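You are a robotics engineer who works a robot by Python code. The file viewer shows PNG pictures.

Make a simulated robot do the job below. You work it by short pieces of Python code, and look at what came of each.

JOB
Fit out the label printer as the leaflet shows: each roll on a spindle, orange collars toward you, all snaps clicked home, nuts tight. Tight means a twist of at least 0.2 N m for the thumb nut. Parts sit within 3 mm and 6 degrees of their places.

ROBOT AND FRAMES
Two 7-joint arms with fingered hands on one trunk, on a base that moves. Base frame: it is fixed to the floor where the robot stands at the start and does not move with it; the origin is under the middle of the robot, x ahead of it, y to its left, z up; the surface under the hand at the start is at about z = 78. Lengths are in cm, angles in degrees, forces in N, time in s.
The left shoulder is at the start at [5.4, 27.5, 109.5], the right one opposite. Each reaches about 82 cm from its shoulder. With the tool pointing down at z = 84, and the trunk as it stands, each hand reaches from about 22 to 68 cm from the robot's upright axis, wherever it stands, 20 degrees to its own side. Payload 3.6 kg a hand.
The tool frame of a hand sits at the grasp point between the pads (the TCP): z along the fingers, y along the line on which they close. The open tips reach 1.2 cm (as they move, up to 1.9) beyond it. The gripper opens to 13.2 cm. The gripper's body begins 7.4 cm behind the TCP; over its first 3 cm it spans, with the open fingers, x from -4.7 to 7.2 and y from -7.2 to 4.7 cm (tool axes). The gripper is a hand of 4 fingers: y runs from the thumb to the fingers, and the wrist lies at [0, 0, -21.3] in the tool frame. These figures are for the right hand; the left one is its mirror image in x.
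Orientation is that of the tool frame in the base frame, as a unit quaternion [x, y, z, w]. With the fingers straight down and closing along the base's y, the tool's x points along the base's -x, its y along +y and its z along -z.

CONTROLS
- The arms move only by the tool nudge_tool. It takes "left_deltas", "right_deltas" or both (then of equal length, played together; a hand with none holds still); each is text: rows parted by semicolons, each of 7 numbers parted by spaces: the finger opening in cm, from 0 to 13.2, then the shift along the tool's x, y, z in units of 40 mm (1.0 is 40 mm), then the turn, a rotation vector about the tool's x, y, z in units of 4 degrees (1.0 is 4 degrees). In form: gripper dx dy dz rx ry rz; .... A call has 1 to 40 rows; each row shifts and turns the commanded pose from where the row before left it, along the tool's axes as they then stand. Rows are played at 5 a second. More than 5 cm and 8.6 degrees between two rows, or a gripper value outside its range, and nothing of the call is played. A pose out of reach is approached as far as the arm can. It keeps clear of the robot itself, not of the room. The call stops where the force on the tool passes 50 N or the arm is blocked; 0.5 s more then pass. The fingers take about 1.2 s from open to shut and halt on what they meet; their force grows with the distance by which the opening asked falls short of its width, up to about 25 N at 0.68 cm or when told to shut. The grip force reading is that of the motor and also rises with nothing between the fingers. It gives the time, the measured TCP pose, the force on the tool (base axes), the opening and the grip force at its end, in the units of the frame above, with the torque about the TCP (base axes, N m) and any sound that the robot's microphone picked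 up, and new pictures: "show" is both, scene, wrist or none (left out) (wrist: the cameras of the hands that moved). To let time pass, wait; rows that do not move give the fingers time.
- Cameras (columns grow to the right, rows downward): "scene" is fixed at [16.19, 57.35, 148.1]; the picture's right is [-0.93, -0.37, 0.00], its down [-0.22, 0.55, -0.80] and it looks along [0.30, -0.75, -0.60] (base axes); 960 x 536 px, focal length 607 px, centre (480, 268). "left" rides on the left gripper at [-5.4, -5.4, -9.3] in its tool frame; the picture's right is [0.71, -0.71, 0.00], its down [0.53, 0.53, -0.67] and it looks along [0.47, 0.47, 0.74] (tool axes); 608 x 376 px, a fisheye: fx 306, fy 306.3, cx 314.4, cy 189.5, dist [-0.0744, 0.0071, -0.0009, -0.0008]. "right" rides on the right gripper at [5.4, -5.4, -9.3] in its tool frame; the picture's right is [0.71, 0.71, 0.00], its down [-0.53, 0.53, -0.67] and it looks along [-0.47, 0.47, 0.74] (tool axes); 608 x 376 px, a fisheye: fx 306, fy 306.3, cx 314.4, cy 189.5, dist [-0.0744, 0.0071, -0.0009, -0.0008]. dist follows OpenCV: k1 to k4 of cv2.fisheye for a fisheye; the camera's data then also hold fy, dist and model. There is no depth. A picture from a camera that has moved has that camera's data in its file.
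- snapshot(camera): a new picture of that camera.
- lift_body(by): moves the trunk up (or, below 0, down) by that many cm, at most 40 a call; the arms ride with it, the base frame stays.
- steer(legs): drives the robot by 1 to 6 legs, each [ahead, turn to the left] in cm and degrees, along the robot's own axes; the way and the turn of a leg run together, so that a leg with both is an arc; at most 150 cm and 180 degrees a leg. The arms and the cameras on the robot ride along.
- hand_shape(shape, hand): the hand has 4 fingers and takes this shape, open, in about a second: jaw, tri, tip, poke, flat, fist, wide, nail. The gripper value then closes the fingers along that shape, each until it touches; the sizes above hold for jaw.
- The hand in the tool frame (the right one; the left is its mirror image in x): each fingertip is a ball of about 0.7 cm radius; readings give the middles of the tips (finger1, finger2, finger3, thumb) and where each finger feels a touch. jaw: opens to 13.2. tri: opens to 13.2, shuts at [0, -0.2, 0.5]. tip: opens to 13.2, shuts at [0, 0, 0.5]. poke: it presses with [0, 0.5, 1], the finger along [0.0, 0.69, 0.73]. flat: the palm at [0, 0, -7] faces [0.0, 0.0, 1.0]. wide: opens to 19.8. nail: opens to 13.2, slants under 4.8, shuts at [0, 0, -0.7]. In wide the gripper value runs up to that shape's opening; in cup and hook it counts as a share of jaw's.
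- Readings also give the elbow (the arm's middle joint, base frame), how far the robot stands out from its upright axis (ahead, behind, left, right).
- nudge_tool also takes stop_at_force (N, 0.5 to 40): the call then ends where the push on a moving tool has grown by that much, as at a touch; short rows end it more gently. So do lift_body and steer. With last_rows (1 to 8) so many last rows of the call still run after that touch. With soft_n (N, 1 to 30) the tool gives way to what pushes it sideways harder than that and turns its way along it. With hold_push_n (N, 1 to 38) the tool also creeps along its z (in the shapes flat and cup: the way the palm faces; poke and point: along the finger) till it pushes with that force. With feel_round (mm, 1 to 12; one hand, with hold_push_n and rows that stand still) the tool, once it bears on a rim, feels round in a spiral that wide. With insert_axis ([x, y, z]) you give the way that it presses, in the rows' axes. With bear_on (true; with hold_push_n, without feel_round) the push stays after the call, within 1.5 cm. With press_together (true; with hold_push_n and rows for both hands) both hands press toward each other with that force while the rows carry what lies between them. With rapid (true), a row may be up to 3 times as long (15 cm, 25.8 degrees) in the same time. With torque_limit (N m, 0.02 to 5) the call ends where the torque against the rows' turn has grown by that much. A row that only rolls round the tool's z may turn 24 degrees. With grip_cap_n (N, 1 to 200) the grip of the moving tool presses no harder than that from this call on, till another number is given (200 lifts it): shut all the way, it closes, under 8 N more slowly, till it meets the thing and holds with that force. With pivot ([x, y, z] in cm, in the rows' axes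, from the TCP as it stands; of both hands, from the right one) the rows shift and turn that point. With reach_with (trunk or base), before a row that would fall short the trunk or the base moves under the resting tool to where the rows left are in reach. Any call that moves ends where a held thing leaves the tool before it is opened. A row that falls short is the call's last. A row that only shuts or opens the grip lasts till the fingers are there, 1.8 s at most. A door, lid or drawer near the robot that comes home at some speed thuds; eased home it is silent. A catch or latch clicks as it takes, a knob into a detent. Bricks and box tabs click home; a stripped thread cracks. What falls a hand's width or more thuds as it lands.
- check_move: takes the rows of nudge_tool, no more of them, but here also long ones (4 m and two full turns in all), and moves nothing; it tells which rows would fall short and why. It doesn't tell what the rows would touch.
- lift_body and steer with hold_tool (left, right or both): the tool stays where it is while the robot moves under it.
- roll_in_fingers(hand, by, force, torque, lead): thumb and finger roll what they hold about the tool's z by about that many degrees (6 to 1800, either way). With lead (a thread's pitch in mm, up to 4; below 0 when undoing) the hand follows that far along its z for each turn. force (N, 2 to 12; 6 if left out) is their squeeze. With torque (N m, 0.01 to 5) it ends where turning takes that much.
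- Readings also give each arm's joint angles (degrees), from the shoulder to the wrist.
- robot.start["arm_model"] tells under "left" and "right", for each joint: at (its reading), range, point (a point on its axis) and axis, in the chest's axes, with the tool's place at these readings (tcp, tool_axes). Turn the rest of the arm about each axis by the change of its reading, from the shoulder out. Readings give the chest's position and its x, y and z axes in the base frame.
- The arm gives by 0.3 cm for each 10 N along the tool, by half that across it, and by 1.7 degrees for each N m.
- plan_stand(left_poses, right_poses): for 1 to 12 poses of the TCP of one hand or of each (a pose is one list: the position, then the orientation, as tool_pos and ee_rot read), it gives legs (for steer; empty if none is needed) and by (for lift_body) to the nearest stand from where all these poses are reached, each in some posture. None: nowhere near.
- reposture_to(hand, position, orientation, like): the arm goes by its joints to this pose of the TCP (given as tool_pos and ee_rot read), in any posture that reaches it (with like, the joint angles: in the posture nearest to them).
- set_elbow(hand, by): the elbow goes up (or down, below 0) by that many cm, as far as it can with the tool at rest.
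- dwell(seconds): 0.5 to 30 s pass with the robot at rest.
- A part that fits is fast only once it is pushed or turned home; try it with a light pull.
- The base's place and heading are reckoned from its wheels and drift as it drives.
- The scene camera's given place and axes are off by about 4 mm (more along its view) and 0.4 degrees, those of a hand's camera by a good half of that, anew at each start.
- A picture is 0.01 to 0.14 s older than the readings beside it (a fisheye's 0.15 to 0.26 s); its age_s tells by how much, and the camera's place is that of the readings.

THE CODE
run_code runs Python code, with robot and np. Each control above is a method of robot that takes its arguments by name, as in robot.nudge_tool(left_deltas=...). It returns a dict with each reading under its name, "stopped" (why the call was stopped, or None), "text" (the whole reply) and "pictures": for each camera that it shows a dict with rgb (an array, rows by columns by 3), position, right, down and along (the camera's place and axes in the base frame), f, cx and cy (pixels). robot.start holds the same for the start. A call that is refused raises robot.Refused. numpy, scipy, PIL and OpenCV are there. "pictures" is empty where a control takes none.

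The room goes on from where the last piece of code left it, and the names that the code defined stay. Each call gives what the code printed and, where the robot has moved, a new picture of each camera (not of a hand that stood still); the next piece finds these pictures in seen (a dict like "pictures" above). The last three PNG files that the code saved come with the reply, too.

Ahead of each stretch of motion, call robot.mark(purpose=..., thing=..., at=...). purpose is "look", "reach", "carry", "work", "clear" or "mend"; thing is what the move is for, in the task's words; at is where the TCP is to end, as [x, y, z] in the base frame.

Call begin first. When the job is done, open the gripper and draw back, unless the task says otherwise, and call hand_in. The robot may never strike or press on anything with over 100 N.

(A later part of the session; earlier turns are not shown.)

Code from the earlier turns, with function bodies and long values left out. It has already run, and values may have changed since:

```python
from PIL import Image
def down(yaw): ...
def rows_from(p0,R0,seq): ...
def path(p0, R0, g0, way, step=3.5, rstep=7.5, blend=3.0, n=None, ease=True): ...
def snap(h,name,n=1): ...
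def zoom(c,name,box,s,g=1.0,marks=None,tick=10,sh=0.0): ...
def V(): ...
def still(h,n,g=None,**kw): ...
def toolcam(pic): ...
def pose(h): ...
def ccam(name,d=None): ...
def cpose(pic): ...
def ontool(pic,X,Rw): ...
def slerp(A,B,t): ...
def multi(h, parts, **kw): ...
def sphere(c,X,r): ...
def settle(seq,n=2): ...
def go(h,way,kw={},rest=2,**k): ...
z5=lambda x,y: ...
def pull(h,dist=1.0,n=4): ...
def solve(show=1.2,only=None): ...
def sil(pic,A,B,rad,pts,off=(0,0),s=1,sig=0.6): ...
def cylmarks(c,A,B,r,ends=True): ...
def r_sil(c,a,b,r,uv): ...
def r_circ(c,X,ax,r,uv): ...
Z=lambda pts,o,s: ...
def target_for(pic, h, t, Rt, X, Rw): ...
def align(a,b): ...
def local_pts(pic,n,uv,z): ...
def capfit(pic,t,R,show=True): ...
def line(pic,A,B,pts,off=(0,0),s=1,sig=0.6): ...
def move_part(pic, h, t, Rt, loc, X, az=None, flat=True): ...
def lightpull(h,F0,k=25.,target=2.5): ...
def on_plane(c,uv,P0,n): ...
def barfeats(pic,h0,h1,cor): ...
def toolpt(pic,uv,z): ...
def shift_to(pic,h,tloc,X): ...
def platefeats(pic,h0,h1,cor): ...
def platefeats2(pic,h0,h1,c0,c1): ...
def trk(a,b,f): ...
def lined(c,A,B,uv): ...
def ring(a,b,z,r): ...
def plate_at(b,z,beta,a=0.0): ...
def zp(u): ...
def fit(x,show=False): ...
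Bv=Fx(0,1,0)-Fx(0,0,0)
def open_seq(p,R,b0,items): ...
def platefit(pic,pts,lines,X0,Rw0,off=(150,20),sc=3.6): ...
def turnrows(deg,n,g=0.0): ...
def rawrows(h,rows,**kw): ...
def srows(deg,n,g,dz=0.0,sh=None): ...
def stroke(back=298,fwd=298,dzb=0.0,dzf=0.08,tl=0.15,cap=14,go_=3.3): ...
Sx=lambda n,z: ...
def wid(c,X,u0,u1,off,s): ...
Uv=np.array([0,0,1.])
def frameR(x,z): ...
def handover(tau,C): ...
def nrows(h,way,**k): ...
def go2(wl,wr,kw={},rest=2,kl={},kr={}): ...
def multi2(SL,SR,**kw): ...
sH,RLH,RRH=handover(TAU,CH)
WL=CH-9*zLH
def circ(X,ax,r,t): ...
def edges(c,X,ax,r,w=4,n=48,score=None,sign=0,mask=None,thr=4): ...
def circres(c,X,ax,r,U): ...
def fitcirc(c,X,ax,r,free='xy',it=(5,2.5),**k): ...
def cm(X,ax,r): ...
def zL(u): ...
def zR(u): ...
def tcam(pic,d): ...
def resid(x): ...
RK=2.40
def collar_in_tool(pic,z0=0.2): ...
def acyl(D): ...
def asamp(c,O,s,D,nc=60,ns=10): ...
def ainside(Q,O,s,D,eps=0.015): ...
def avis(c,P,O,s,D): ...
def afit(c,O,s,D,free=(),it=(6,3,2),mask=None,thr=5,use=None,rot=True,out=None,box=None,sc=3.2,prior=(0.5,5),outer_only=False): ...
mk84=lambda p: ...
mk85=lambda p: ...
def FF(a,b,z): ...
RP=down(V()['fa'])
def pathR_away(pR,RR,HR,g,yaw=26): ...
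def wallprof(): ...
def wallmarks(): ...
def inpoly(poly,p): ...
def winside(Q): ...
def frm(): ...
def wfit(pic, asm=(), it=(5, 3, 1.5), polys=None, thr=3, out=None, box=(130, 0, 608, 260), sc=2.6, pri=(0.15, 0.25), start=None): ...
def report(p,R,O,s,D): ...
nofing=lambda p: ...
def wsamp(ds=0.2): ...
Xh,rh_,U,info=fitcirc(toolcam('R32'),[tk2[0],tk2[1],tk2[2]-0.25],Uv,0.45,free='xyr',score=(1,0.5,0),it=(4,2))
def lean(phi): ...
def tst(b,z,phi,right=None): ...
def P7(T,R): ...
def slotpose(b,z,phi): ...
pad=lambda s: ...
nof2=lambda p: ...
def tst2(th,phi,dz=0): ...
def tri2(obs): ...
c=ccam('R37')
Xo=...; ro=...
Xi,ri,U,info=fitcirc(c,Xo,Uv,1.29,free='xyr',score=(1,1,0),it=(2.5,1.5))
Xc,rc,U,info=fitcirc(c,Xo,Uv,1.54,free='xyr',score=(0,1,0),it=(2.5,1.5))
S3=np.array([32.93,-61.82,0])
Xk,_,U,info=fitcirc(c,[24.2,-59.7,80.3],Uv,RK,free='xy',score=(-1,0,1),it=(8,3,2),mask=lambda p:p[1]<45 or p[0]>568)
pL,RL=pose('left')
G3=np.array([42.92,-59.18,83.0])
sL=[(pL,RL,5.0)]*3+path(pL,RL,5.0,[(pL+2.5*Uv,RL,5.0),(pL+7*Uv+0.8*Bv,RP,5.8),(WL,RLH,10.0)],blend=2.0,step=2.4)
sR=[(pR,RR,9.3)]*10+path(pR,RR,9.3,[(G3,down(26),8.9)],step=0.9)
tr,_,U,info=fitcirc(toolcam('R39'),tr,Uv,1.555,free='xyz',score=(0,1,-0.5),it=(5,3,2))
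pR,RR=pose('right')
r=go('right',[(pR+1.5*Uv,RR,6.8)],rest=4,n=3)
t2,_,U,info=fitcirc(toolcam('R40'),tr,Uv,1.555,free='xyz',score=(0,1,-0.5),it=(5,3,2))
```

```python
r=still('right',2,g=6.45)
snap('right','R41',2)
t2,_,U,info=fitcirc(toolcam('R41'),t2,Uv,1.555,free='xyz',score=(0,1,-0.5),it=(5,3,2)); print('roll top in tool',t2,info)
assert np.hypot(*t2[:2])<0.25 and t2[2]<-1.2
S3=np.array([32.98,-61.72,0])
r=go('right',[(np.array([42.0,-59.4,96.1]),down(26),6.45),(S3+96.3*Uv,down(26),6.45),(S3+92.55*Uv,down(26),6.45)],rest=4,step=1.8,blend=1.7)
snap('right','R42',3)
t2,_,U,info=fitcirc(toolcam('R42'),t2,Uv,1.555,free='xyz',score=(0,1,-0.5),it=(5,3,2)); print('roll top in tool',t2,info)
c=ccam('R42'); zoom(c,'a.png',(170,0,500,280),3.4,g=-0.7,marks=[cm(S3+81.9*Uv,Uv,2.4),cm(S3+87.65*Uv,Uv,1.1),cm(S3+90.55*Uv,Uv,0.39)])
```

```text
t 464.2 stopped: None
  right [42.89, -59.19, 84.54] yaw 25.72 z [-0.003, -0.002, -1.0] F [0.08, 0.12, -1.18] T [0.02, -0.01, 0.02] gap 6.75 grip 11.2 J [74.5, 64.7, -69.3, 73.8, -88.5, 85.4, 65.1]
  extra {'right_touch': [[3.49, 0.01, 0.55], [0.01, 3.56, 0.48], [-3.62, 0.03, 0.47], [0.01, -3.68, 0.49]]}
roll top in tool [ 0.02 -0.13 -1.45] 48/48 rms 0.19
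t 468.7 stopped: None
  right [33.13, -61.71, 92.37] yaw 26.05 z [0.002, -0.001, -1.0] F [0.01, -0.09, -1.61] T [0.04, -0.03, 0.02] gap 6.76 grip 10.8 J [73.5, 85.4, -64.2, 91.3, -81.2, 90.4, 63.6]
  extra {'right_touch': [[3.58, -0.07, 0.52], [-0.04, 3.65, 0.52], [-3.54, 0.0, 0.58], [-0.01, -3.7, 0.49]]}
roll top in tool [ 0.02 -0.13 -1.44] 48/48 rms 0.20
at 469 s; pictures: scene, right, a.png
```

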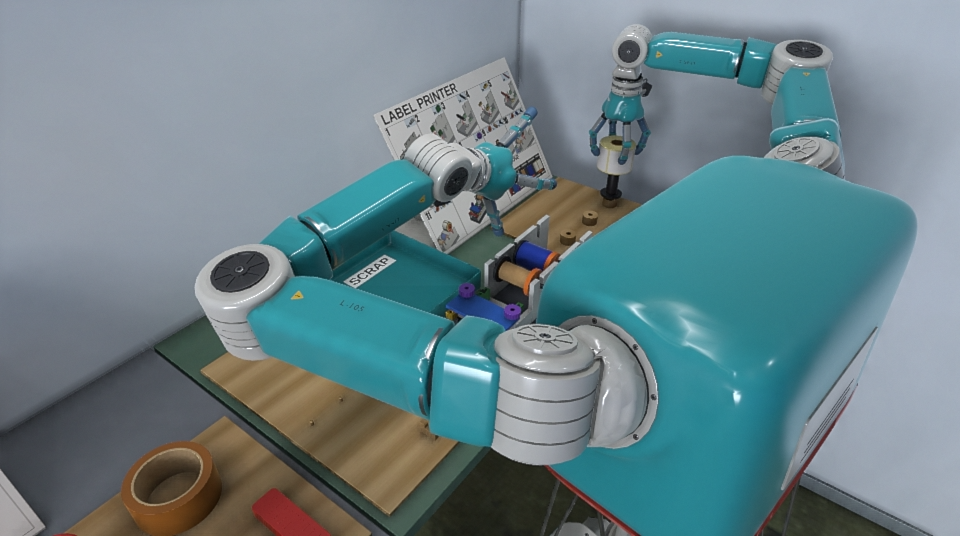

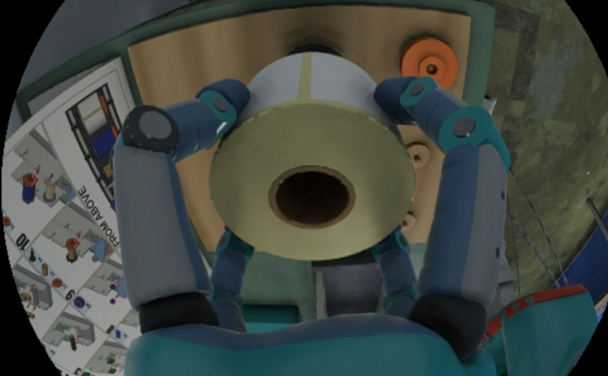

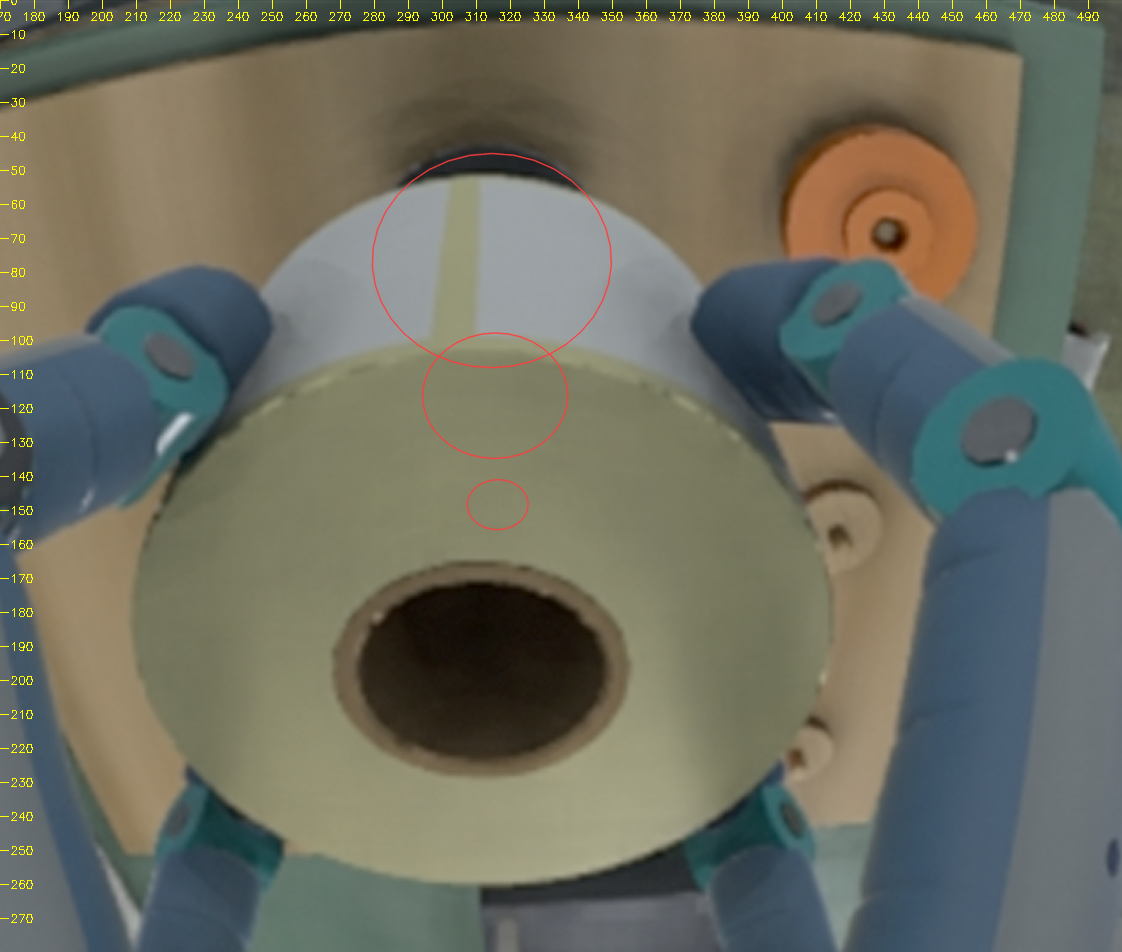

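```python
c=ccam('R42'); pR,RR=cpose('R42')
Xk,_,U,info=fitcirc(c,[24.25,-59.6,80.3],Uv,RK,free='xy',score=(-1,0,1),it=(8,3,2),mask=lambda p:p[1]<74 or p[0]>445); print('collar3',Xk,info)
print(' by R37 offset',Xk[:2]+np.array([32.92,-61.80])-[24.23,-59.65],' by row-2 offset',Xk[:2]+np.array([35.27,-52.77])-[26.57,-50.66])
Xf,_,U,info=fitcirc(c,S3+81.4*Uv,Uv,2.4,free='xy',score=(1,0.5,-0.5),it=(4,2),mask=lambda p:p[1]<52,n=144,thr=2); print('flange lower edge',Xf,info)
c28=ccam('R28'); Xf2,_,U,info=fitcirc(c28,np.array([35.27,-52.77,81.4]),Uv,2.4,free='xy',score=(1,0.5,-0.5),it=(4,2),mask=lambda p:p[1]<52,n=144,thr=2); print(' same arc in R28',Xf2,info,'-> spindle',Xf[:2]-Xf2[:2]+[35.27,-52.77])
Xb,_,U,info=fitcirc(c,pR+RR.apply([t2[0],t2[1],t2[2]+5.55]),Uv,3.745,free='xy',score=(0,0,-1),mask=lambda p:p[1]<78,it=(4,2),n=96,thr=2); print('roll bottom',Xb,info,'top',pR+RR.apply(t2),'TCP',pR)
```

```text
collar3 [ 24.37 -59.65  80.3 ] 32/33 rms 0.28
 by R37 offset [ 33.06 -61.8 ]  by row-2 offset [ 33.07 -61.76]
flange lower edge [ 33.08 -61.76  81.4 ] 34/34 rms 0.23
 same arc in R28 [ 35.29 -52.79  81.4 ] 35/35 rms 0.17 -> spindle [ 33.06 -61.74]
roll bottom [ 33.16 -61.77  88.26] 25/25 rms 0.17 top [ 33.17 -61.84  93.81] TCP [ 33.13 -61.71  92.37]
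at 469 s; pictures: none, as the robot has not moved
```

```python
pR,RR=pose('right'); T=pR+[-0.10,0.03,0]
seq=[(T-0.1*Uv,RR,6.45),(T-0.3*Uv,RR,6.45)]+path(T-0.3*Uv,RR,6.45,[(np.r_[T[:2],85.9],RR,6.45)],step=0.5)
r=multi('right',[settle(seq,2)],stop_at_force=3)
snap('right','R43',3)
t3,_,U,info=fitcirc(toolcam('R43'),t2,Uv,1.555,free='xyz',score=(0,1,-0.5),it=(5,3,2)); pR,RR=cpose('R43'); print('roll top in tool',t3,info,pR+RR.apply(t3))
Xk,_,U,info=fitcirc(ccam('R43'),[24.37,-59.65,80.3],Uv,RK,free='xy',score=(-1,0,1),it=(8,3,2),mask=lambda p:p[1]<95 or p[0]>480); print('collar3',Xk,info)
```

```text
t 472.8 stopped: stopped in row 18 (right hand): the force on the tool changed by as much as was asked; the commanded pose now lies on the row's line, as far along as the tool got
  right [32.87, -61.73, 86.19] yaw 26.05 z [0.003, 0.0, -1.0] F [0.38, 0.76, 1.73] T [-0.08, 0.01, 0.02] gap 6.76 grip 10.9 J [67.2, 83.7, -66.1, 92.2, -84.5, 82.6, 64.0]
  extra {'right_touch': [[3.6, -0.03, 0.47], [-0.01, 3.56, 0.43], [-3.66, 0.08, 0.53], [-0.03, -3.64, 0.47]], 'stopped in row 18 (right hand)': "the force on the tool changed by as much as was asked; the commanded pose now lies on the row's line, as far along as the tool got"}
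roll top in tool [ 0.02 -0.11 -1.44] 44/44 rms 0.20 [ 32.9  -61.84  87.63]
collar3 [ 24.23 -59.56  80.3 ] 21/21 rms 0.30
at 473 s; pictures: scene, right
```

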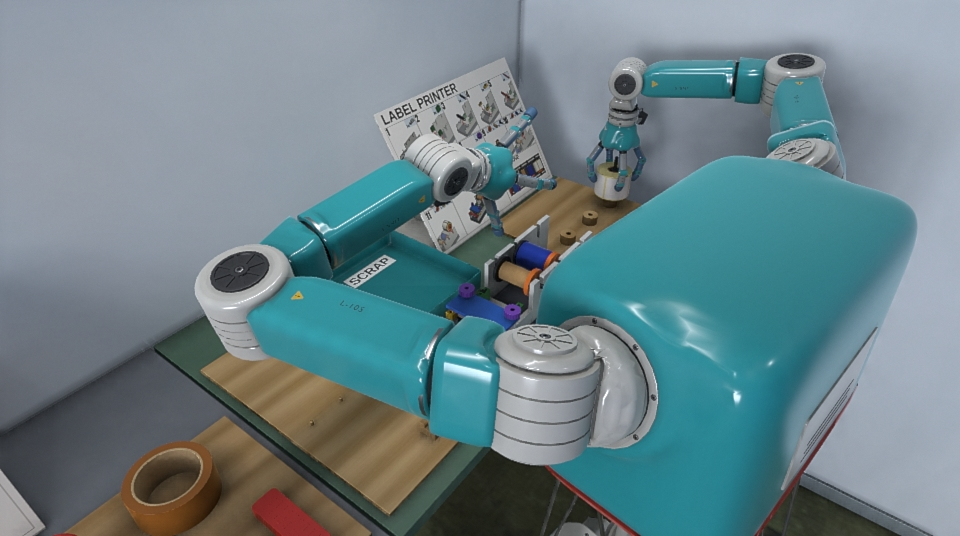

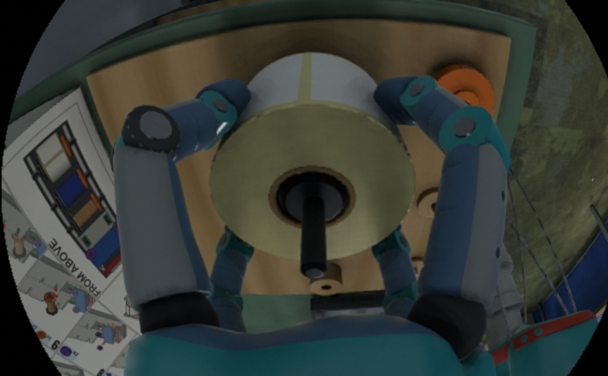

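```python
pR,RR=pose('right'); K=np.array([24.25,-59.62,0])
robot.mark(purpose='reach',thing='orange collar',at=[24.3,-59.6,80.5])
seq=[(pR,RR,8.8)]*3+path(pR,RR,8.8,[(np.r_[pR[:2],91.2],RR,8.8),(K+[0.4,-0.1,91.0],down(26),6.4),(K+84*Uv,down(26),6.4)],step=2.2,blend=1.8,ease=False)+path(K+84*Uv,down(26),6.4,[(K+80.55*Uv,down(26),6.2)],n=4)
t=robot.check_move(right_deltas=rows_from(pR,RR,seq)); print(t['text'][:150]); assert 'every row' in t['text']
print([(q.round(1).tolist(),round(g,1)) for q,Q,g in seq])
r=multi('right',[settle(seq,3)])
snap('right','R44',3); tk3=collar_in_tool('R44')
```

```text
every row is in reach
right fingertips at the last pose, as now bent (base frame): [[20.7, -61.4, 79.8], [22.5, -56.1, 79.8], [27.9, -57.9, 79.8], [26
[([32.9, -61.7, 86.2], 8.8), ([32.9, -61.7, 86.2], 8.8), ([32.9, -61.7, 86.2], 8.8), ([32.9, -61.7, 88.2], 8.8), ([32.8, -61.7, 90.2], 8.8), ([31.7, -61.5, 91.1], 8.5), ([29.8, -61.0, 91.1], 7.9), ([27.8, -60.5, 91.1], 7.3), ([25.8, -60.0, 91.0], 6.7), ([24.7, -59.7, 90.0], 6.4), ([24.5, -59.7, 88.1], 6.4), ([24.4, -59.6, 86.0], 6.4), ([24.2, -59.6, 84.0], 6.4), ([24.2, -59.6, 83.3], 6.4), ([24.2, -59.6, 82.0], 6.3), ([24.2, -59.6, 81.0], 6.2), ([24.2, -59.6, 80.6], 6.2)]
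t 477.8 stopped: None
  right [24.33, -59.48, 80.39] yaw 26.11 z [0.003, 0.0, -1.0] F [0.02, -0.26, 0.05] T [-0.03, 0.03, -0.01] gap 6.24 grip 0.0 J [54.4, 96.0, -67.8, 109.7, -86.8, 68.4, 67.7]
collar top in tool [-0.    0.05  0.31] 39/39 rms 0.32
at 478 s; pictures: scene, right
```

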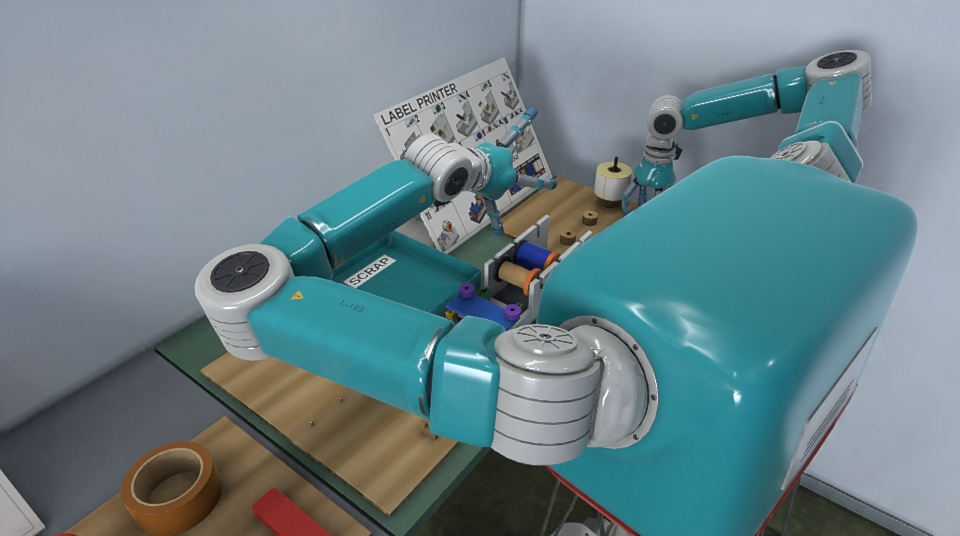

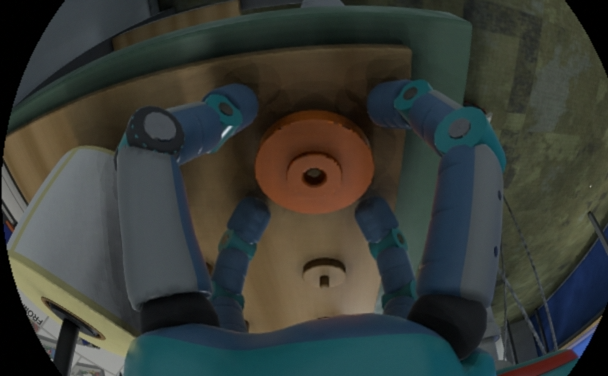

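```python
r=rawrows('right',['5.4 0 0 0.024 0 0 0']+['3.8 0 0 0 0 0 0']*4,grip_cap_n=18); print(r['right_fingertips'])
snap('right','R45',3); tk3=collar_in_tool('R45')
```

```text
t 479.5 stopped: None
  right [24.11, -59.48, 80.46] yaw 26.10 z [0.004, 0.001, -1.0] F [-0.14, 0.06, -0.14] T [-0.01, 0.03, 0.0] gap 4.52 grip 18.2 J [54.3, 95.9, -67.8, 109.6, -86.8, 68.3, 67.6]
  extra {'right_touch': [[2.25, -0.01, 0.38], [0.0, 2.29, 0.38], [-2.36, -0.01, 0.42], [0.02, -2.28, 0.44]]}
[[2.65, -0.1, 0.4], [0.04, 2.72, 0.38], [-2.66, -0.02, 0.38], [0.05, -2.73, 0.4]]
collar top in tool [-0.01 -0.06  0.11] 29/33 rms 0.25
at 480 s; pictures: scene, right
```

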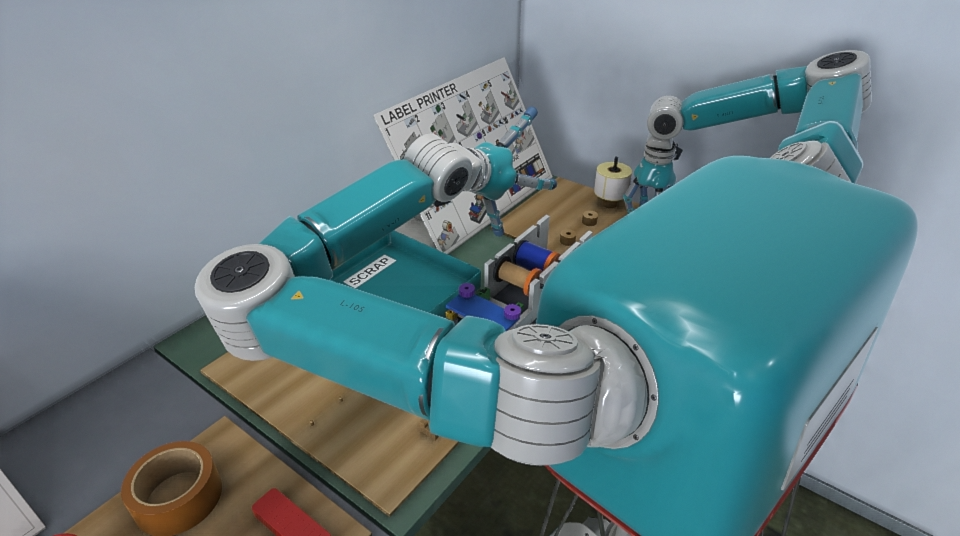

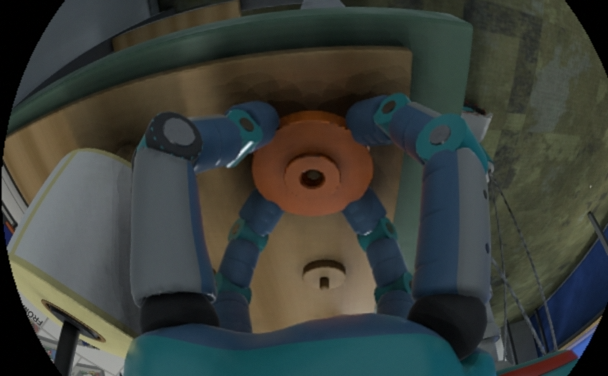

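```python
pR,RR=pose('right'); S3=np.array([32.93,-61.62,0])
robot.mark(purpose='carry',thing='orange collar',at=[32.9,-61.7,88.6])
seq=path(pR,RR,3.8,[(pR+2.0*Uv,RR,3.8)],n=3,ease=False)+path(pR+2.0*Uv,RR,3.8,[(np.array([24.7,-59.6,92.7]),down(26),3.8),(S3+92.7*Uv,down(26),3.8),(S3+91.9*Uv,down(26),3.8)],step=2.0,blend=2.2)
r=multi('right',[settle(seq,4)])
snap('right','R46',3); tk3=collar_in_tool('R46')
c=ccam('R46'); zoom(c,'a.png',(200,20,430,240),4.5,g=-0.7,marks=[cm(S3+87.55*Uv,Uv,3.745),cm(S3+87.55*Uv,Uv,1.555),cm(S3+87.65*Uv,Uv,1.0),cm(S3+90.55*Uv,Uv,0.39)])
zoom(ccam('R43'),'b.png',(260,160,370,290),8,g=-0.6,marks=[cm(np.array([32.9,-61.84,90.55]),Uv,0.39),cm(np.array([32.9,-61.84,87.7]),Uv,1.0),cm(np.array([32.9,-61.84,87.63]),Uv,1.555)])
```

```text
t 483.4 stopped: None
  right [33.14, -61.64, 91.72] yaw 26.06 z [-0.006, -0.003, -1.0] F [-0.14, -0.06, -0.6] T [0.0, 0.03, -0.01] gap 4.52 grip 17.2 J [72.0, 84.4, -62.8, 90.9, -82.4, 90.8, 63.8]
  extra {'right_touch': [[2.33, -0.02, 0.35], [-0.08, 2.29, 0.44], [-2.28, 0.06, 0.43], [-0.04, -2.32, 0.39]]}
collar top in tool [-0.07 -0.01  0.2 ] 30/32 rms 0.33
at 483 s; pictures: scene, right, a.png, b.png
```

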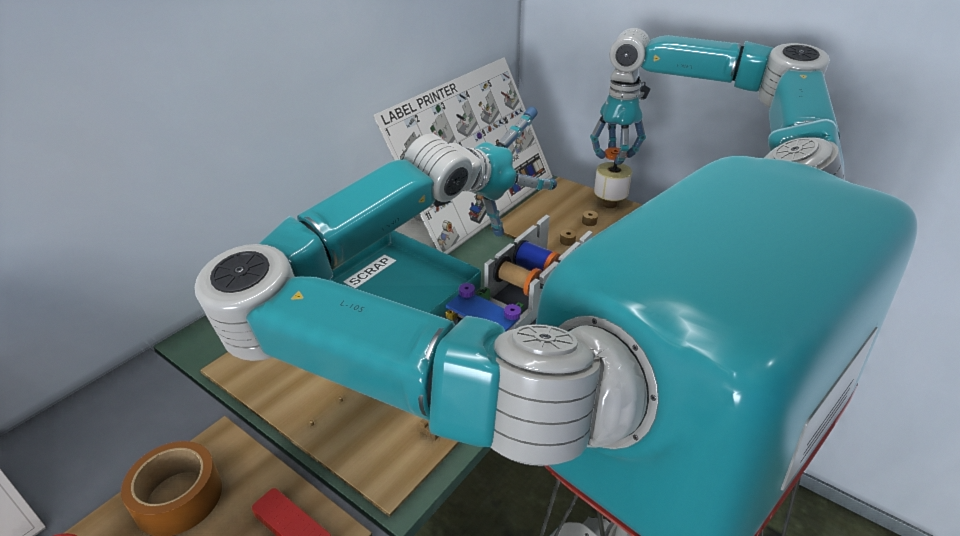

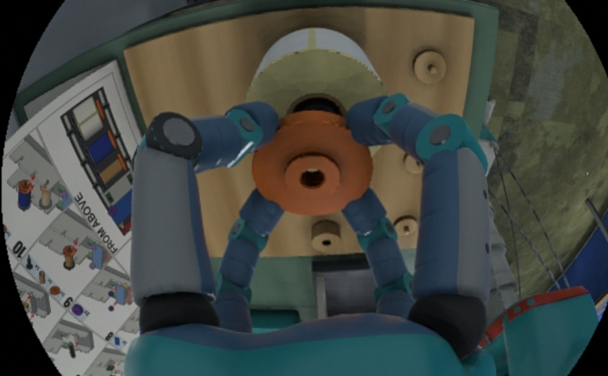

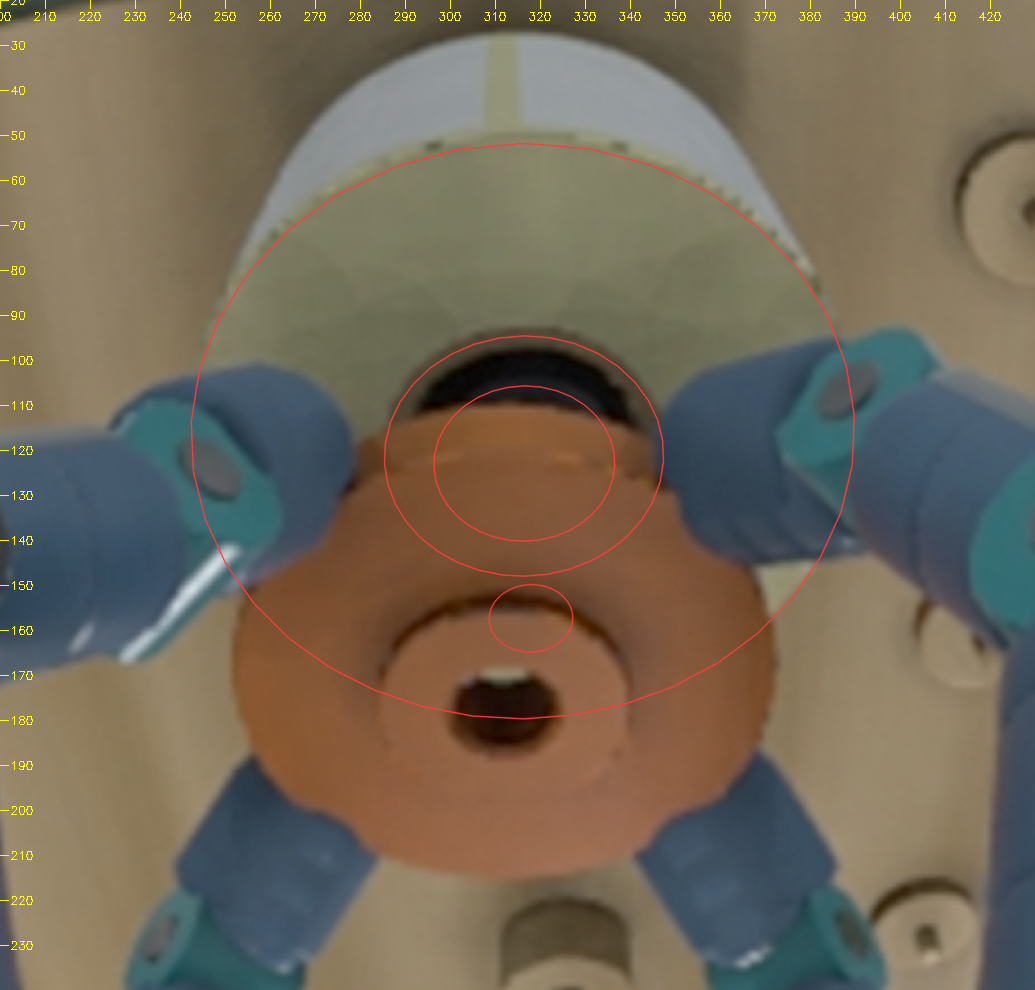

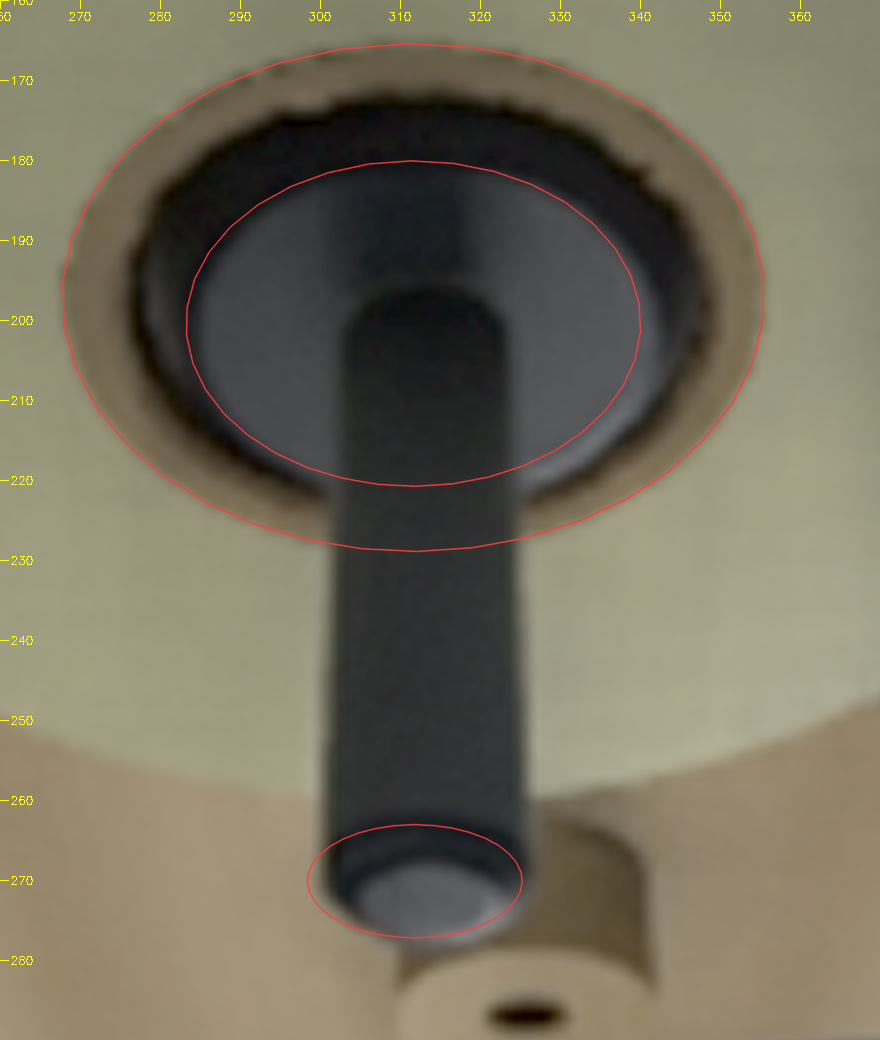

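```python
c=ccam('R46'); pR,RR=cpose('R46')
Xr,_,U,info=fitcirc(c,S3+87.5*Uv,Uv,1.3,free='xy',score=(1,1,0),it=(2.5,1.5),mask=lambda p:p[1]<108,n=96); print('roll inner rim',Xr,info)
Xr2,_,U,info=fitcirc(c,S3+87.5*Uv,Uv,1.555,free='xy',score=(-0.3,1,-0.5),it=(3,1.5),mask=lambda p:p[1]<110,n=96,thr=2); print('core outer rim',Xr2,info)
Xr3,_,U,info=fitcirc(c,S3+81.95*Uv,Uv,3.745,free='xy',score=(0,0,-1),it=(4,2),mask=lambda p:p[1]<50,n=96,thr=2); print('roll bottom',Xr3,info)
Xb,_,U,info=fitcirc(c,S3+87.68*Uv,Uv,1.0,free='xy',score=(-1,-1,-1),it=(3,1.5),mask=lambda p:p[1]<108,n=96,thr=1); print('body top',Xb,info)
Xh,rh_,U,info=fitcirc(toolcam('R46'),[tk3[0],tk3[1],tk3[2]-0.25],Uv,0.45,free='xyr',score=(1,0.5,0),it=(4,2)); print('hole',pR+RR.apply(Xh),info,'collar',pR+RR.apply(tk3),'TCP',pR)
```

```text
roll inner rim [ 32.89 -61.72  87.5 ] 31/31 rms 0.28
core outer rim [ 32.91 -61.72  87.5 ] 36/36 rms 0.16
roll bottom [ 32.87 -61.71  81.95] 28/28 rms 0.13
Traceback (most recent call last):
  File "code233", line 5, in <module>
    Xb,_,U,info=fitcirc(c,S3+87.68*Uv,Uv,1.0,free='xy',score=(-1,-1,-1),it=(3,1.5),mask=lambda p:p[1]<108,n=96,thr=1); print('body top',Xb,info)
                ~~~~~~~^^^^^^^^^^^^^^^^^^^^^^^^^^^^^^^^^^^^^^^^^^^^^^^^^^^^^^^^^^^^^^^^^^^^^^^^^^^^^^^^^^^^^^^^^^^^^^
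  File "code162", line 25, in fitcirc
    s=least_squares(lambda x: np.r_[circres(c,mk(x)[0],ax,mk(x)[1],U),1e-3*x],np.zeros(3),loss='cauchy',f_scale=0.5,diff_step=1e-3,x_scale=0.05)
  File "code162", line 25, in <lambda>
    s=least_squares(lambda x: np.r_[circres(c,mk(x)[0],ax,mk(x)[1],U),1e-3*x],np.zeros(3),loss='cauchy',f_scale=0.5,diff_step=1e-3,x_scale=0.05)
                                    ~~~~~~~^^^^^^^^^^^^^^^^^^^^^^^^^^
  File "code162", line 18, in circres
    t=np.linspace(0,2*np.pi,181); P=proj(c,circ(X,ax,r,t)); D=U[:,None]-P[None]; i=np.argmin((D**2).sum(2),1)%180
                                                              ~~~~~~~~~^~~~~~~~
ValueError: operands could not be broadcast together with shapes (0,1) (1,181,2)
at 483 s; pictures: none, as the robot has not moved
```

```python
pR,RR=pose('right')
r=go('right',[(pR+[-0.34,-0.05,0.03],down(26),3.8)],rest=3,n=2)
snap('right','R47',3); tk3=collar_in_tool('R47')
def chkax(pic):
    c=ccam(pic); pR,RR=cpose(pic); S=np.array([32.89,-61.72,0])
    Xr2,_,U,info=fitcirc(c,S+87.5*Uv,Uv,1.555,free='xy',score=(-0.3,1,-0.5),it=(4,1.5),mask=lambda p:p[1]<110,n=96,thr=2); print('core outer rim',Xr2,info)
    Xr3,_,U,info=fitcirc(c,S+81.95*Uv,Uv,3.745,free='xy',score=(0,0,-1),it=(4,2),mask=lambda p:p[1]<50,n=96,thr=2); print('roll bottom',Xr3,info)
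    Xh,rh_,U,info=fitcirc(toolcam(pic),[tk3[0],tk3[1],tk3[2]-0.25],Uv,0.45,free='xyr',score=(1,0.5,0),it=(4,2)); print('hole',pR+RR.apply(Xh),info,'collar',pR+RR.apply(tk3),'TCP',pR)
chkax('R47')
zoom(ccam('R47'),'a.png',(260,80,370,200),8,g=-0.6)
```

```text
t 484.5 stopped: None
  right [32.82, -61.76, 91.8] yaw 26.09 z [0.001, 0.002, -1.0] F [-0.17, 0.02, -0.15] T [-0.01, -0.01, 0.0] gap 4.52 grip 18.3 J [71.5, 85.3, -62.5, 91.4, -81.9, 90.3, 63.4]
  extra {'right_touch': [[2.32, -0.03, 0.39], [0.03, 2.4, 0.34], [-2.3, 0.02, 0.38], [-0.05, -2.27, 0.46]]}
collar top in tool [-0.06 -0.02  0.18] 30/33 rms 0.33
core outer rim [ 32.96 -61.67  87.5 ] 31/31 rms 0.13
roll bottom [ 32.93 -61.68  81.95] 27/27 rms 0.13
hole [ 32.89 -61.69  91.86] 35/46 rms 0.48 collar [ 32.88 -61.75  91.61] TCP [ 32.82 -61.76  91.8 ]
at 485 s; pictures: scene, right, a.png
```

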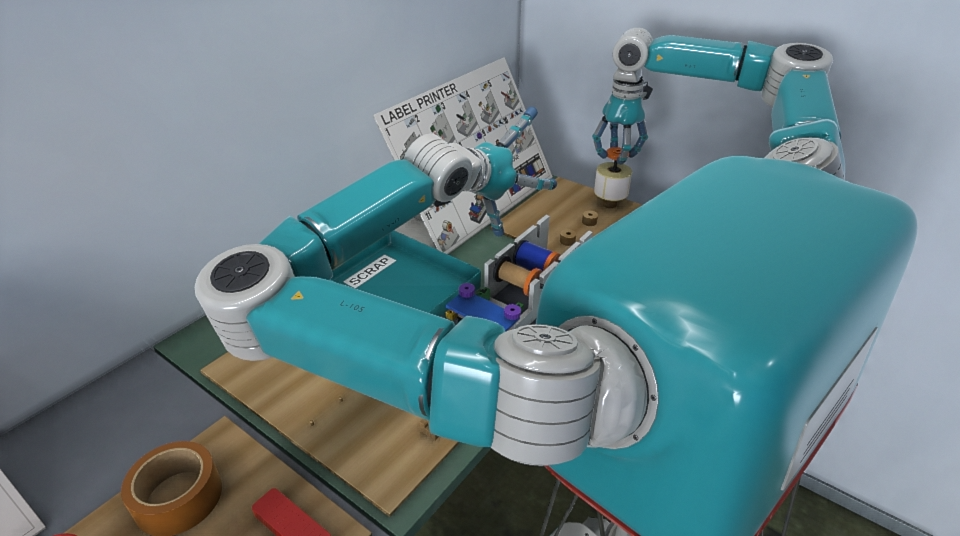

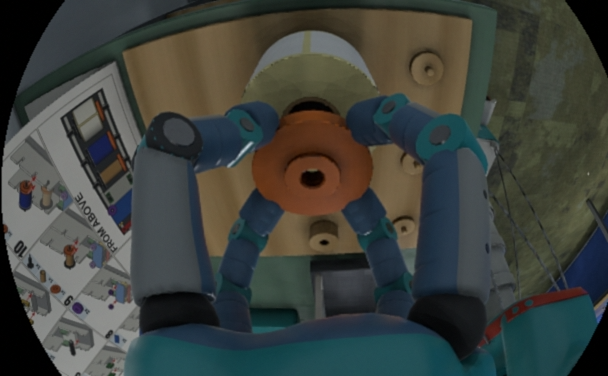

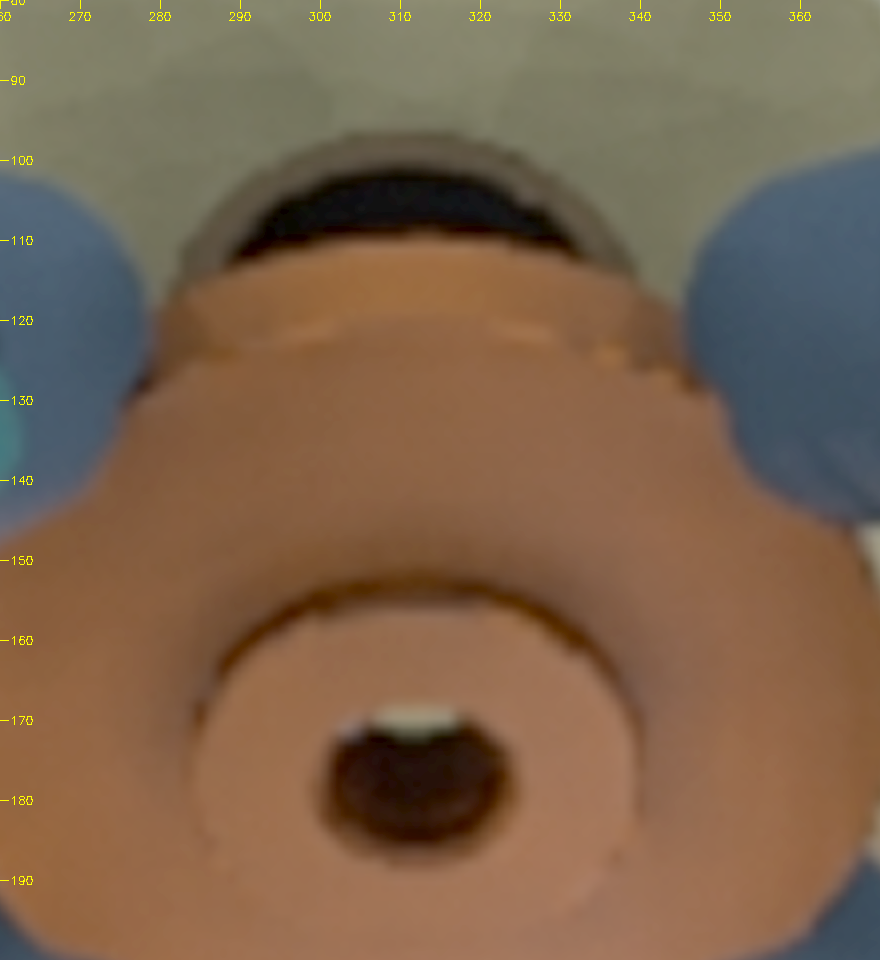

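```python
pR,RR=pose('right'); T=pR+[0.02,0.07,0]
seq=[(T-0.05*Uv,RR,3.8)]+path(T-0.05*Uv,RR,3.8,[(T-3.2*Uv,RR,3.8)],step=0.35)
r=multi('right',[settle(seq,3)],stop_at_force=3.5)
snap('right','R48',2); collar_in_tool('R48')
```

```text
t 487.5 stopped: stopped in row 12 (right hand): the force on the tool changed by as much as was asked; the commanded pose now lies on the row's line, as far along as the tool got
  right [32.9, -61.6, 88.9] yaw 26.09 z [0.002, 0.0, -1.0] F [0.0, -0.7, 2.5] T [-0.03, -0.01, 0.02] gap 4.52 grip 18.1 J [68.5, 84.5, -63.4, 92.2, -83.5, 86.6, 63.9]
  extra {'right_touch': [[2.27, 0.03, 0.39], [0.09, 2.3, 0.53], [-2.3, -0.02, 0.38], [-0.04, -2.35, 0.54]], 'stopped in row 12 (right hand)': "the force on the tool changed by as much as was asked; the commanded pose now lies on the row's line, as far along as the tool got"}
collar top in tool [-0.   -0.07  0.13] 33/35 rms 0.33
at 487 s; pictures: scene, right
```

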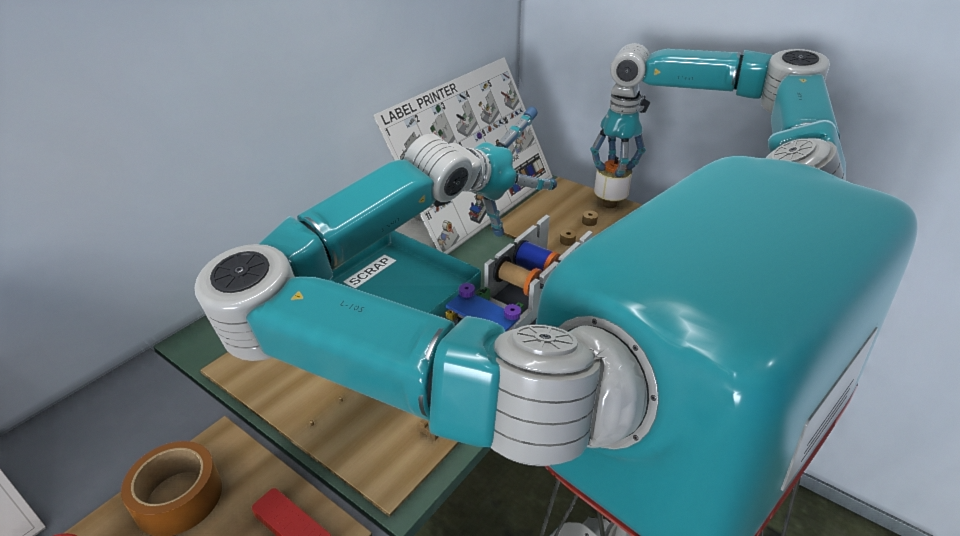

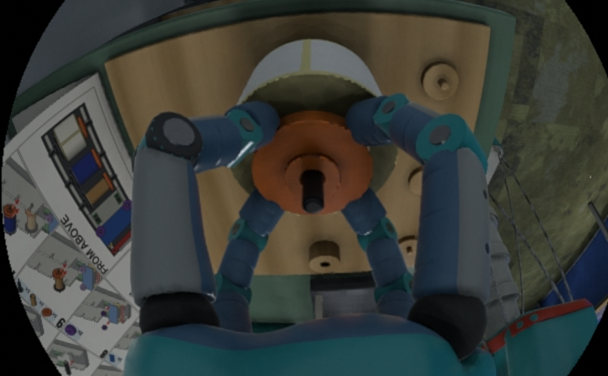

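```python
print(pose('right')[0])
robot.mark(purpose='work',thing='orange collar',at=[32.9,-61.7,88.5])
r=still('right',6,hold_push_n=10,soft_n=2); print(r['right_fingertips'])
snap('right','R49',2); collar_in_tool('R49')
I1=zoom(ccam('R34'),None,(240,90,390,240),5,g=-0.6); I2=zoom(ccam('R49'),None,(240,90,390,240),5,g=-0.6); Image.fromarray(np.hstack([I1,I2])).save('a.png')
```

```text
[ 32.9 -61.6  88.9]
t 488.8 stopped: None
  right [32.85, -61.65, 88.86] yaw 26.13 z [0.002, -0.003, -1.0] F [-0.48, -0.46, 7.96] T [-0.02, 0.08, 0.0] gap 4.55 grip 18.2 J [68.5, 84.4, -63.4, 92.1, -83.6, 86.6, 63.9]
  extra {'right_touch': [[2.4, -0.01, 0.44], [-0.04, 2.2, 0.62], [-2.31, -0.03, 0.37], [0.08, -2.37, 0.55]]}
[[2.65, -0.1, 0.4], [0.04, 2.72, 0.38], [-2.66, -0.02, 0.38], [0.05, -2.73, 0.4]]
collar top in tool [-0.01 -0.07  0.13] 31/36 rms 0.30
at 489 s; pictures: scene, a.png
```

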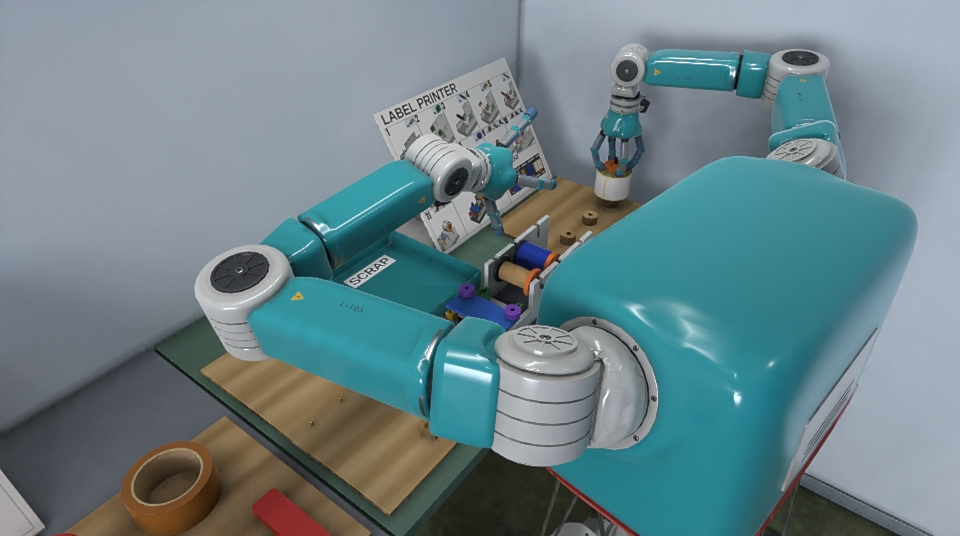

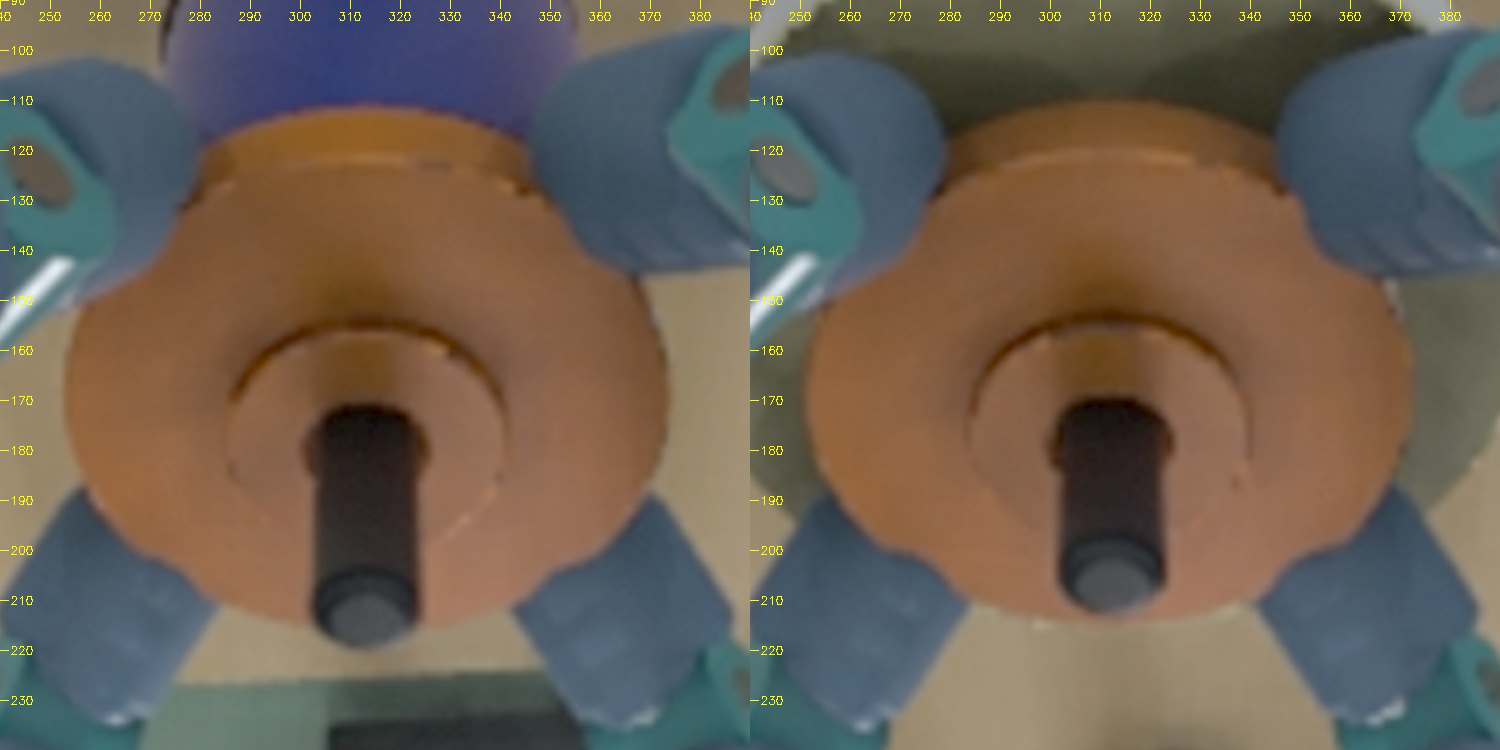

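```python
robot.mark(purpose='mend',thing='orange collar',at=[32.9,-61.7,89.6])
r=rawrows('right',['5.4 0 0 -0.06 0 0 0','5.4 0 0 0 0 0 0','5.4 0 0 -0.22 0 0 0','5.4 0 0 -0.2 0 0 0','5.4 0 0 0 0 0 0','5.4 0 0 0 0 0 0'])
snap('right','R50',2); tk3=collar_in_tool('R50',z0=r['right_tool_pos'][2]-88.5); pR,RR=cpose('R50'); print(pR+RR.apply(tk3))
```

```text
t 490.3 stopped: None
  right [32.77, -61.77, 90.44] yaw 25.99 z [0.002, 0.002, -1.0] F [-0.43, -0.17, 0.09] T [-0.02, -0.01, 0.02] gap 5.24 grip 0.1 J [69.7, 85.0, -62.6, 92.1, -82.7, 88.5, 63.8]
collar top in tool [-0.05 -0.1   1.74] 39/40 rms 0.33
[ 32.86 -61.84  88.7 ]
at 490 s; pictures: scene, right
```

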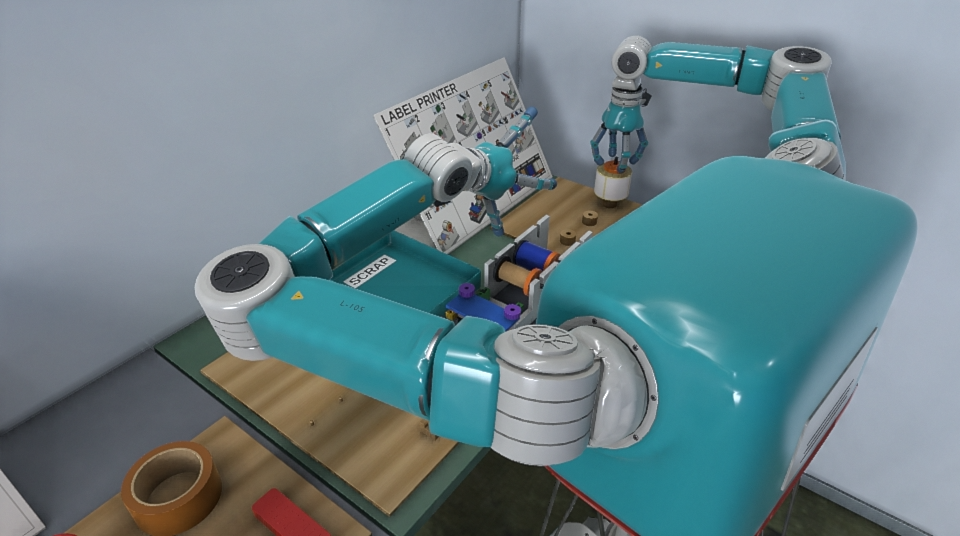

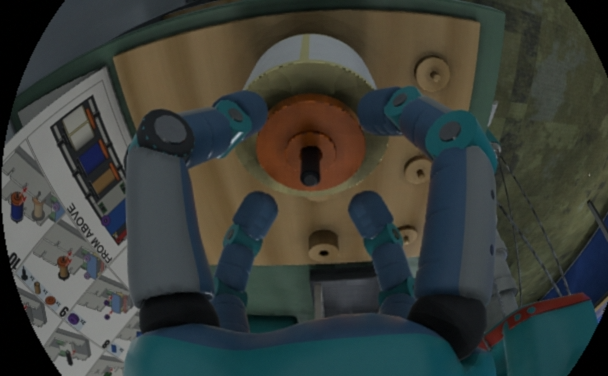

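```python
robot.mark(purpose='work',thing='orange collar',at=[32.9,-61.8,89.6])
r=rawrows('right',['2.3 -0.012 -0.02 0 0 0 0','2.3 0 0 0 0 0 0','2.3 0 0 0.06 0 0 0'])
r=still('right',7,hold_push_n=10); print(r['right_fingertips'])
snap('right','R51',2); zoom(ccam('R51'),'a.png',(220,60,410,260),4.5,g=-0.6)
```

```text
t 492.2 stopped: None
  right [32.86, -61.73, 90.0] yaw 26.10 z [0.003, -0.001, -1.0] F [0.1, -0.6, -0.3] T [0.0, 0.03, 0.0] gap 2.32 grip 0.2 J [69.5, 84.7, -62.7, 91.9, -83.0, 88.2, 63.8]
t 493.8 stopped: None
  right [32.85, -61.75, 89.99] yaw 26.18 z [0.002, -0.001, -1.0] F [-0.53, -0.12, 8.41] T [0.01, 0.13, -0.04] gap 2.25 grip 0.0 J [69.3, 84.5, -62.7, 91.7, -83.1, 88.1, 63.8]
  extra {'right_touch': [[1.71, 0.02, 1.32], [-0.04, 1.78, 1.37], [-1.71, 0.02, 1.32], None], 'heard': 'snap'}
[[1.72, -0.02, 0.49], [-0.03, 1.8, 0.56], [-1.77, -0.03, 0.48], [0.0, -1.83, 0.53]]
at 494 s; pictures: scene, right, a.png
```

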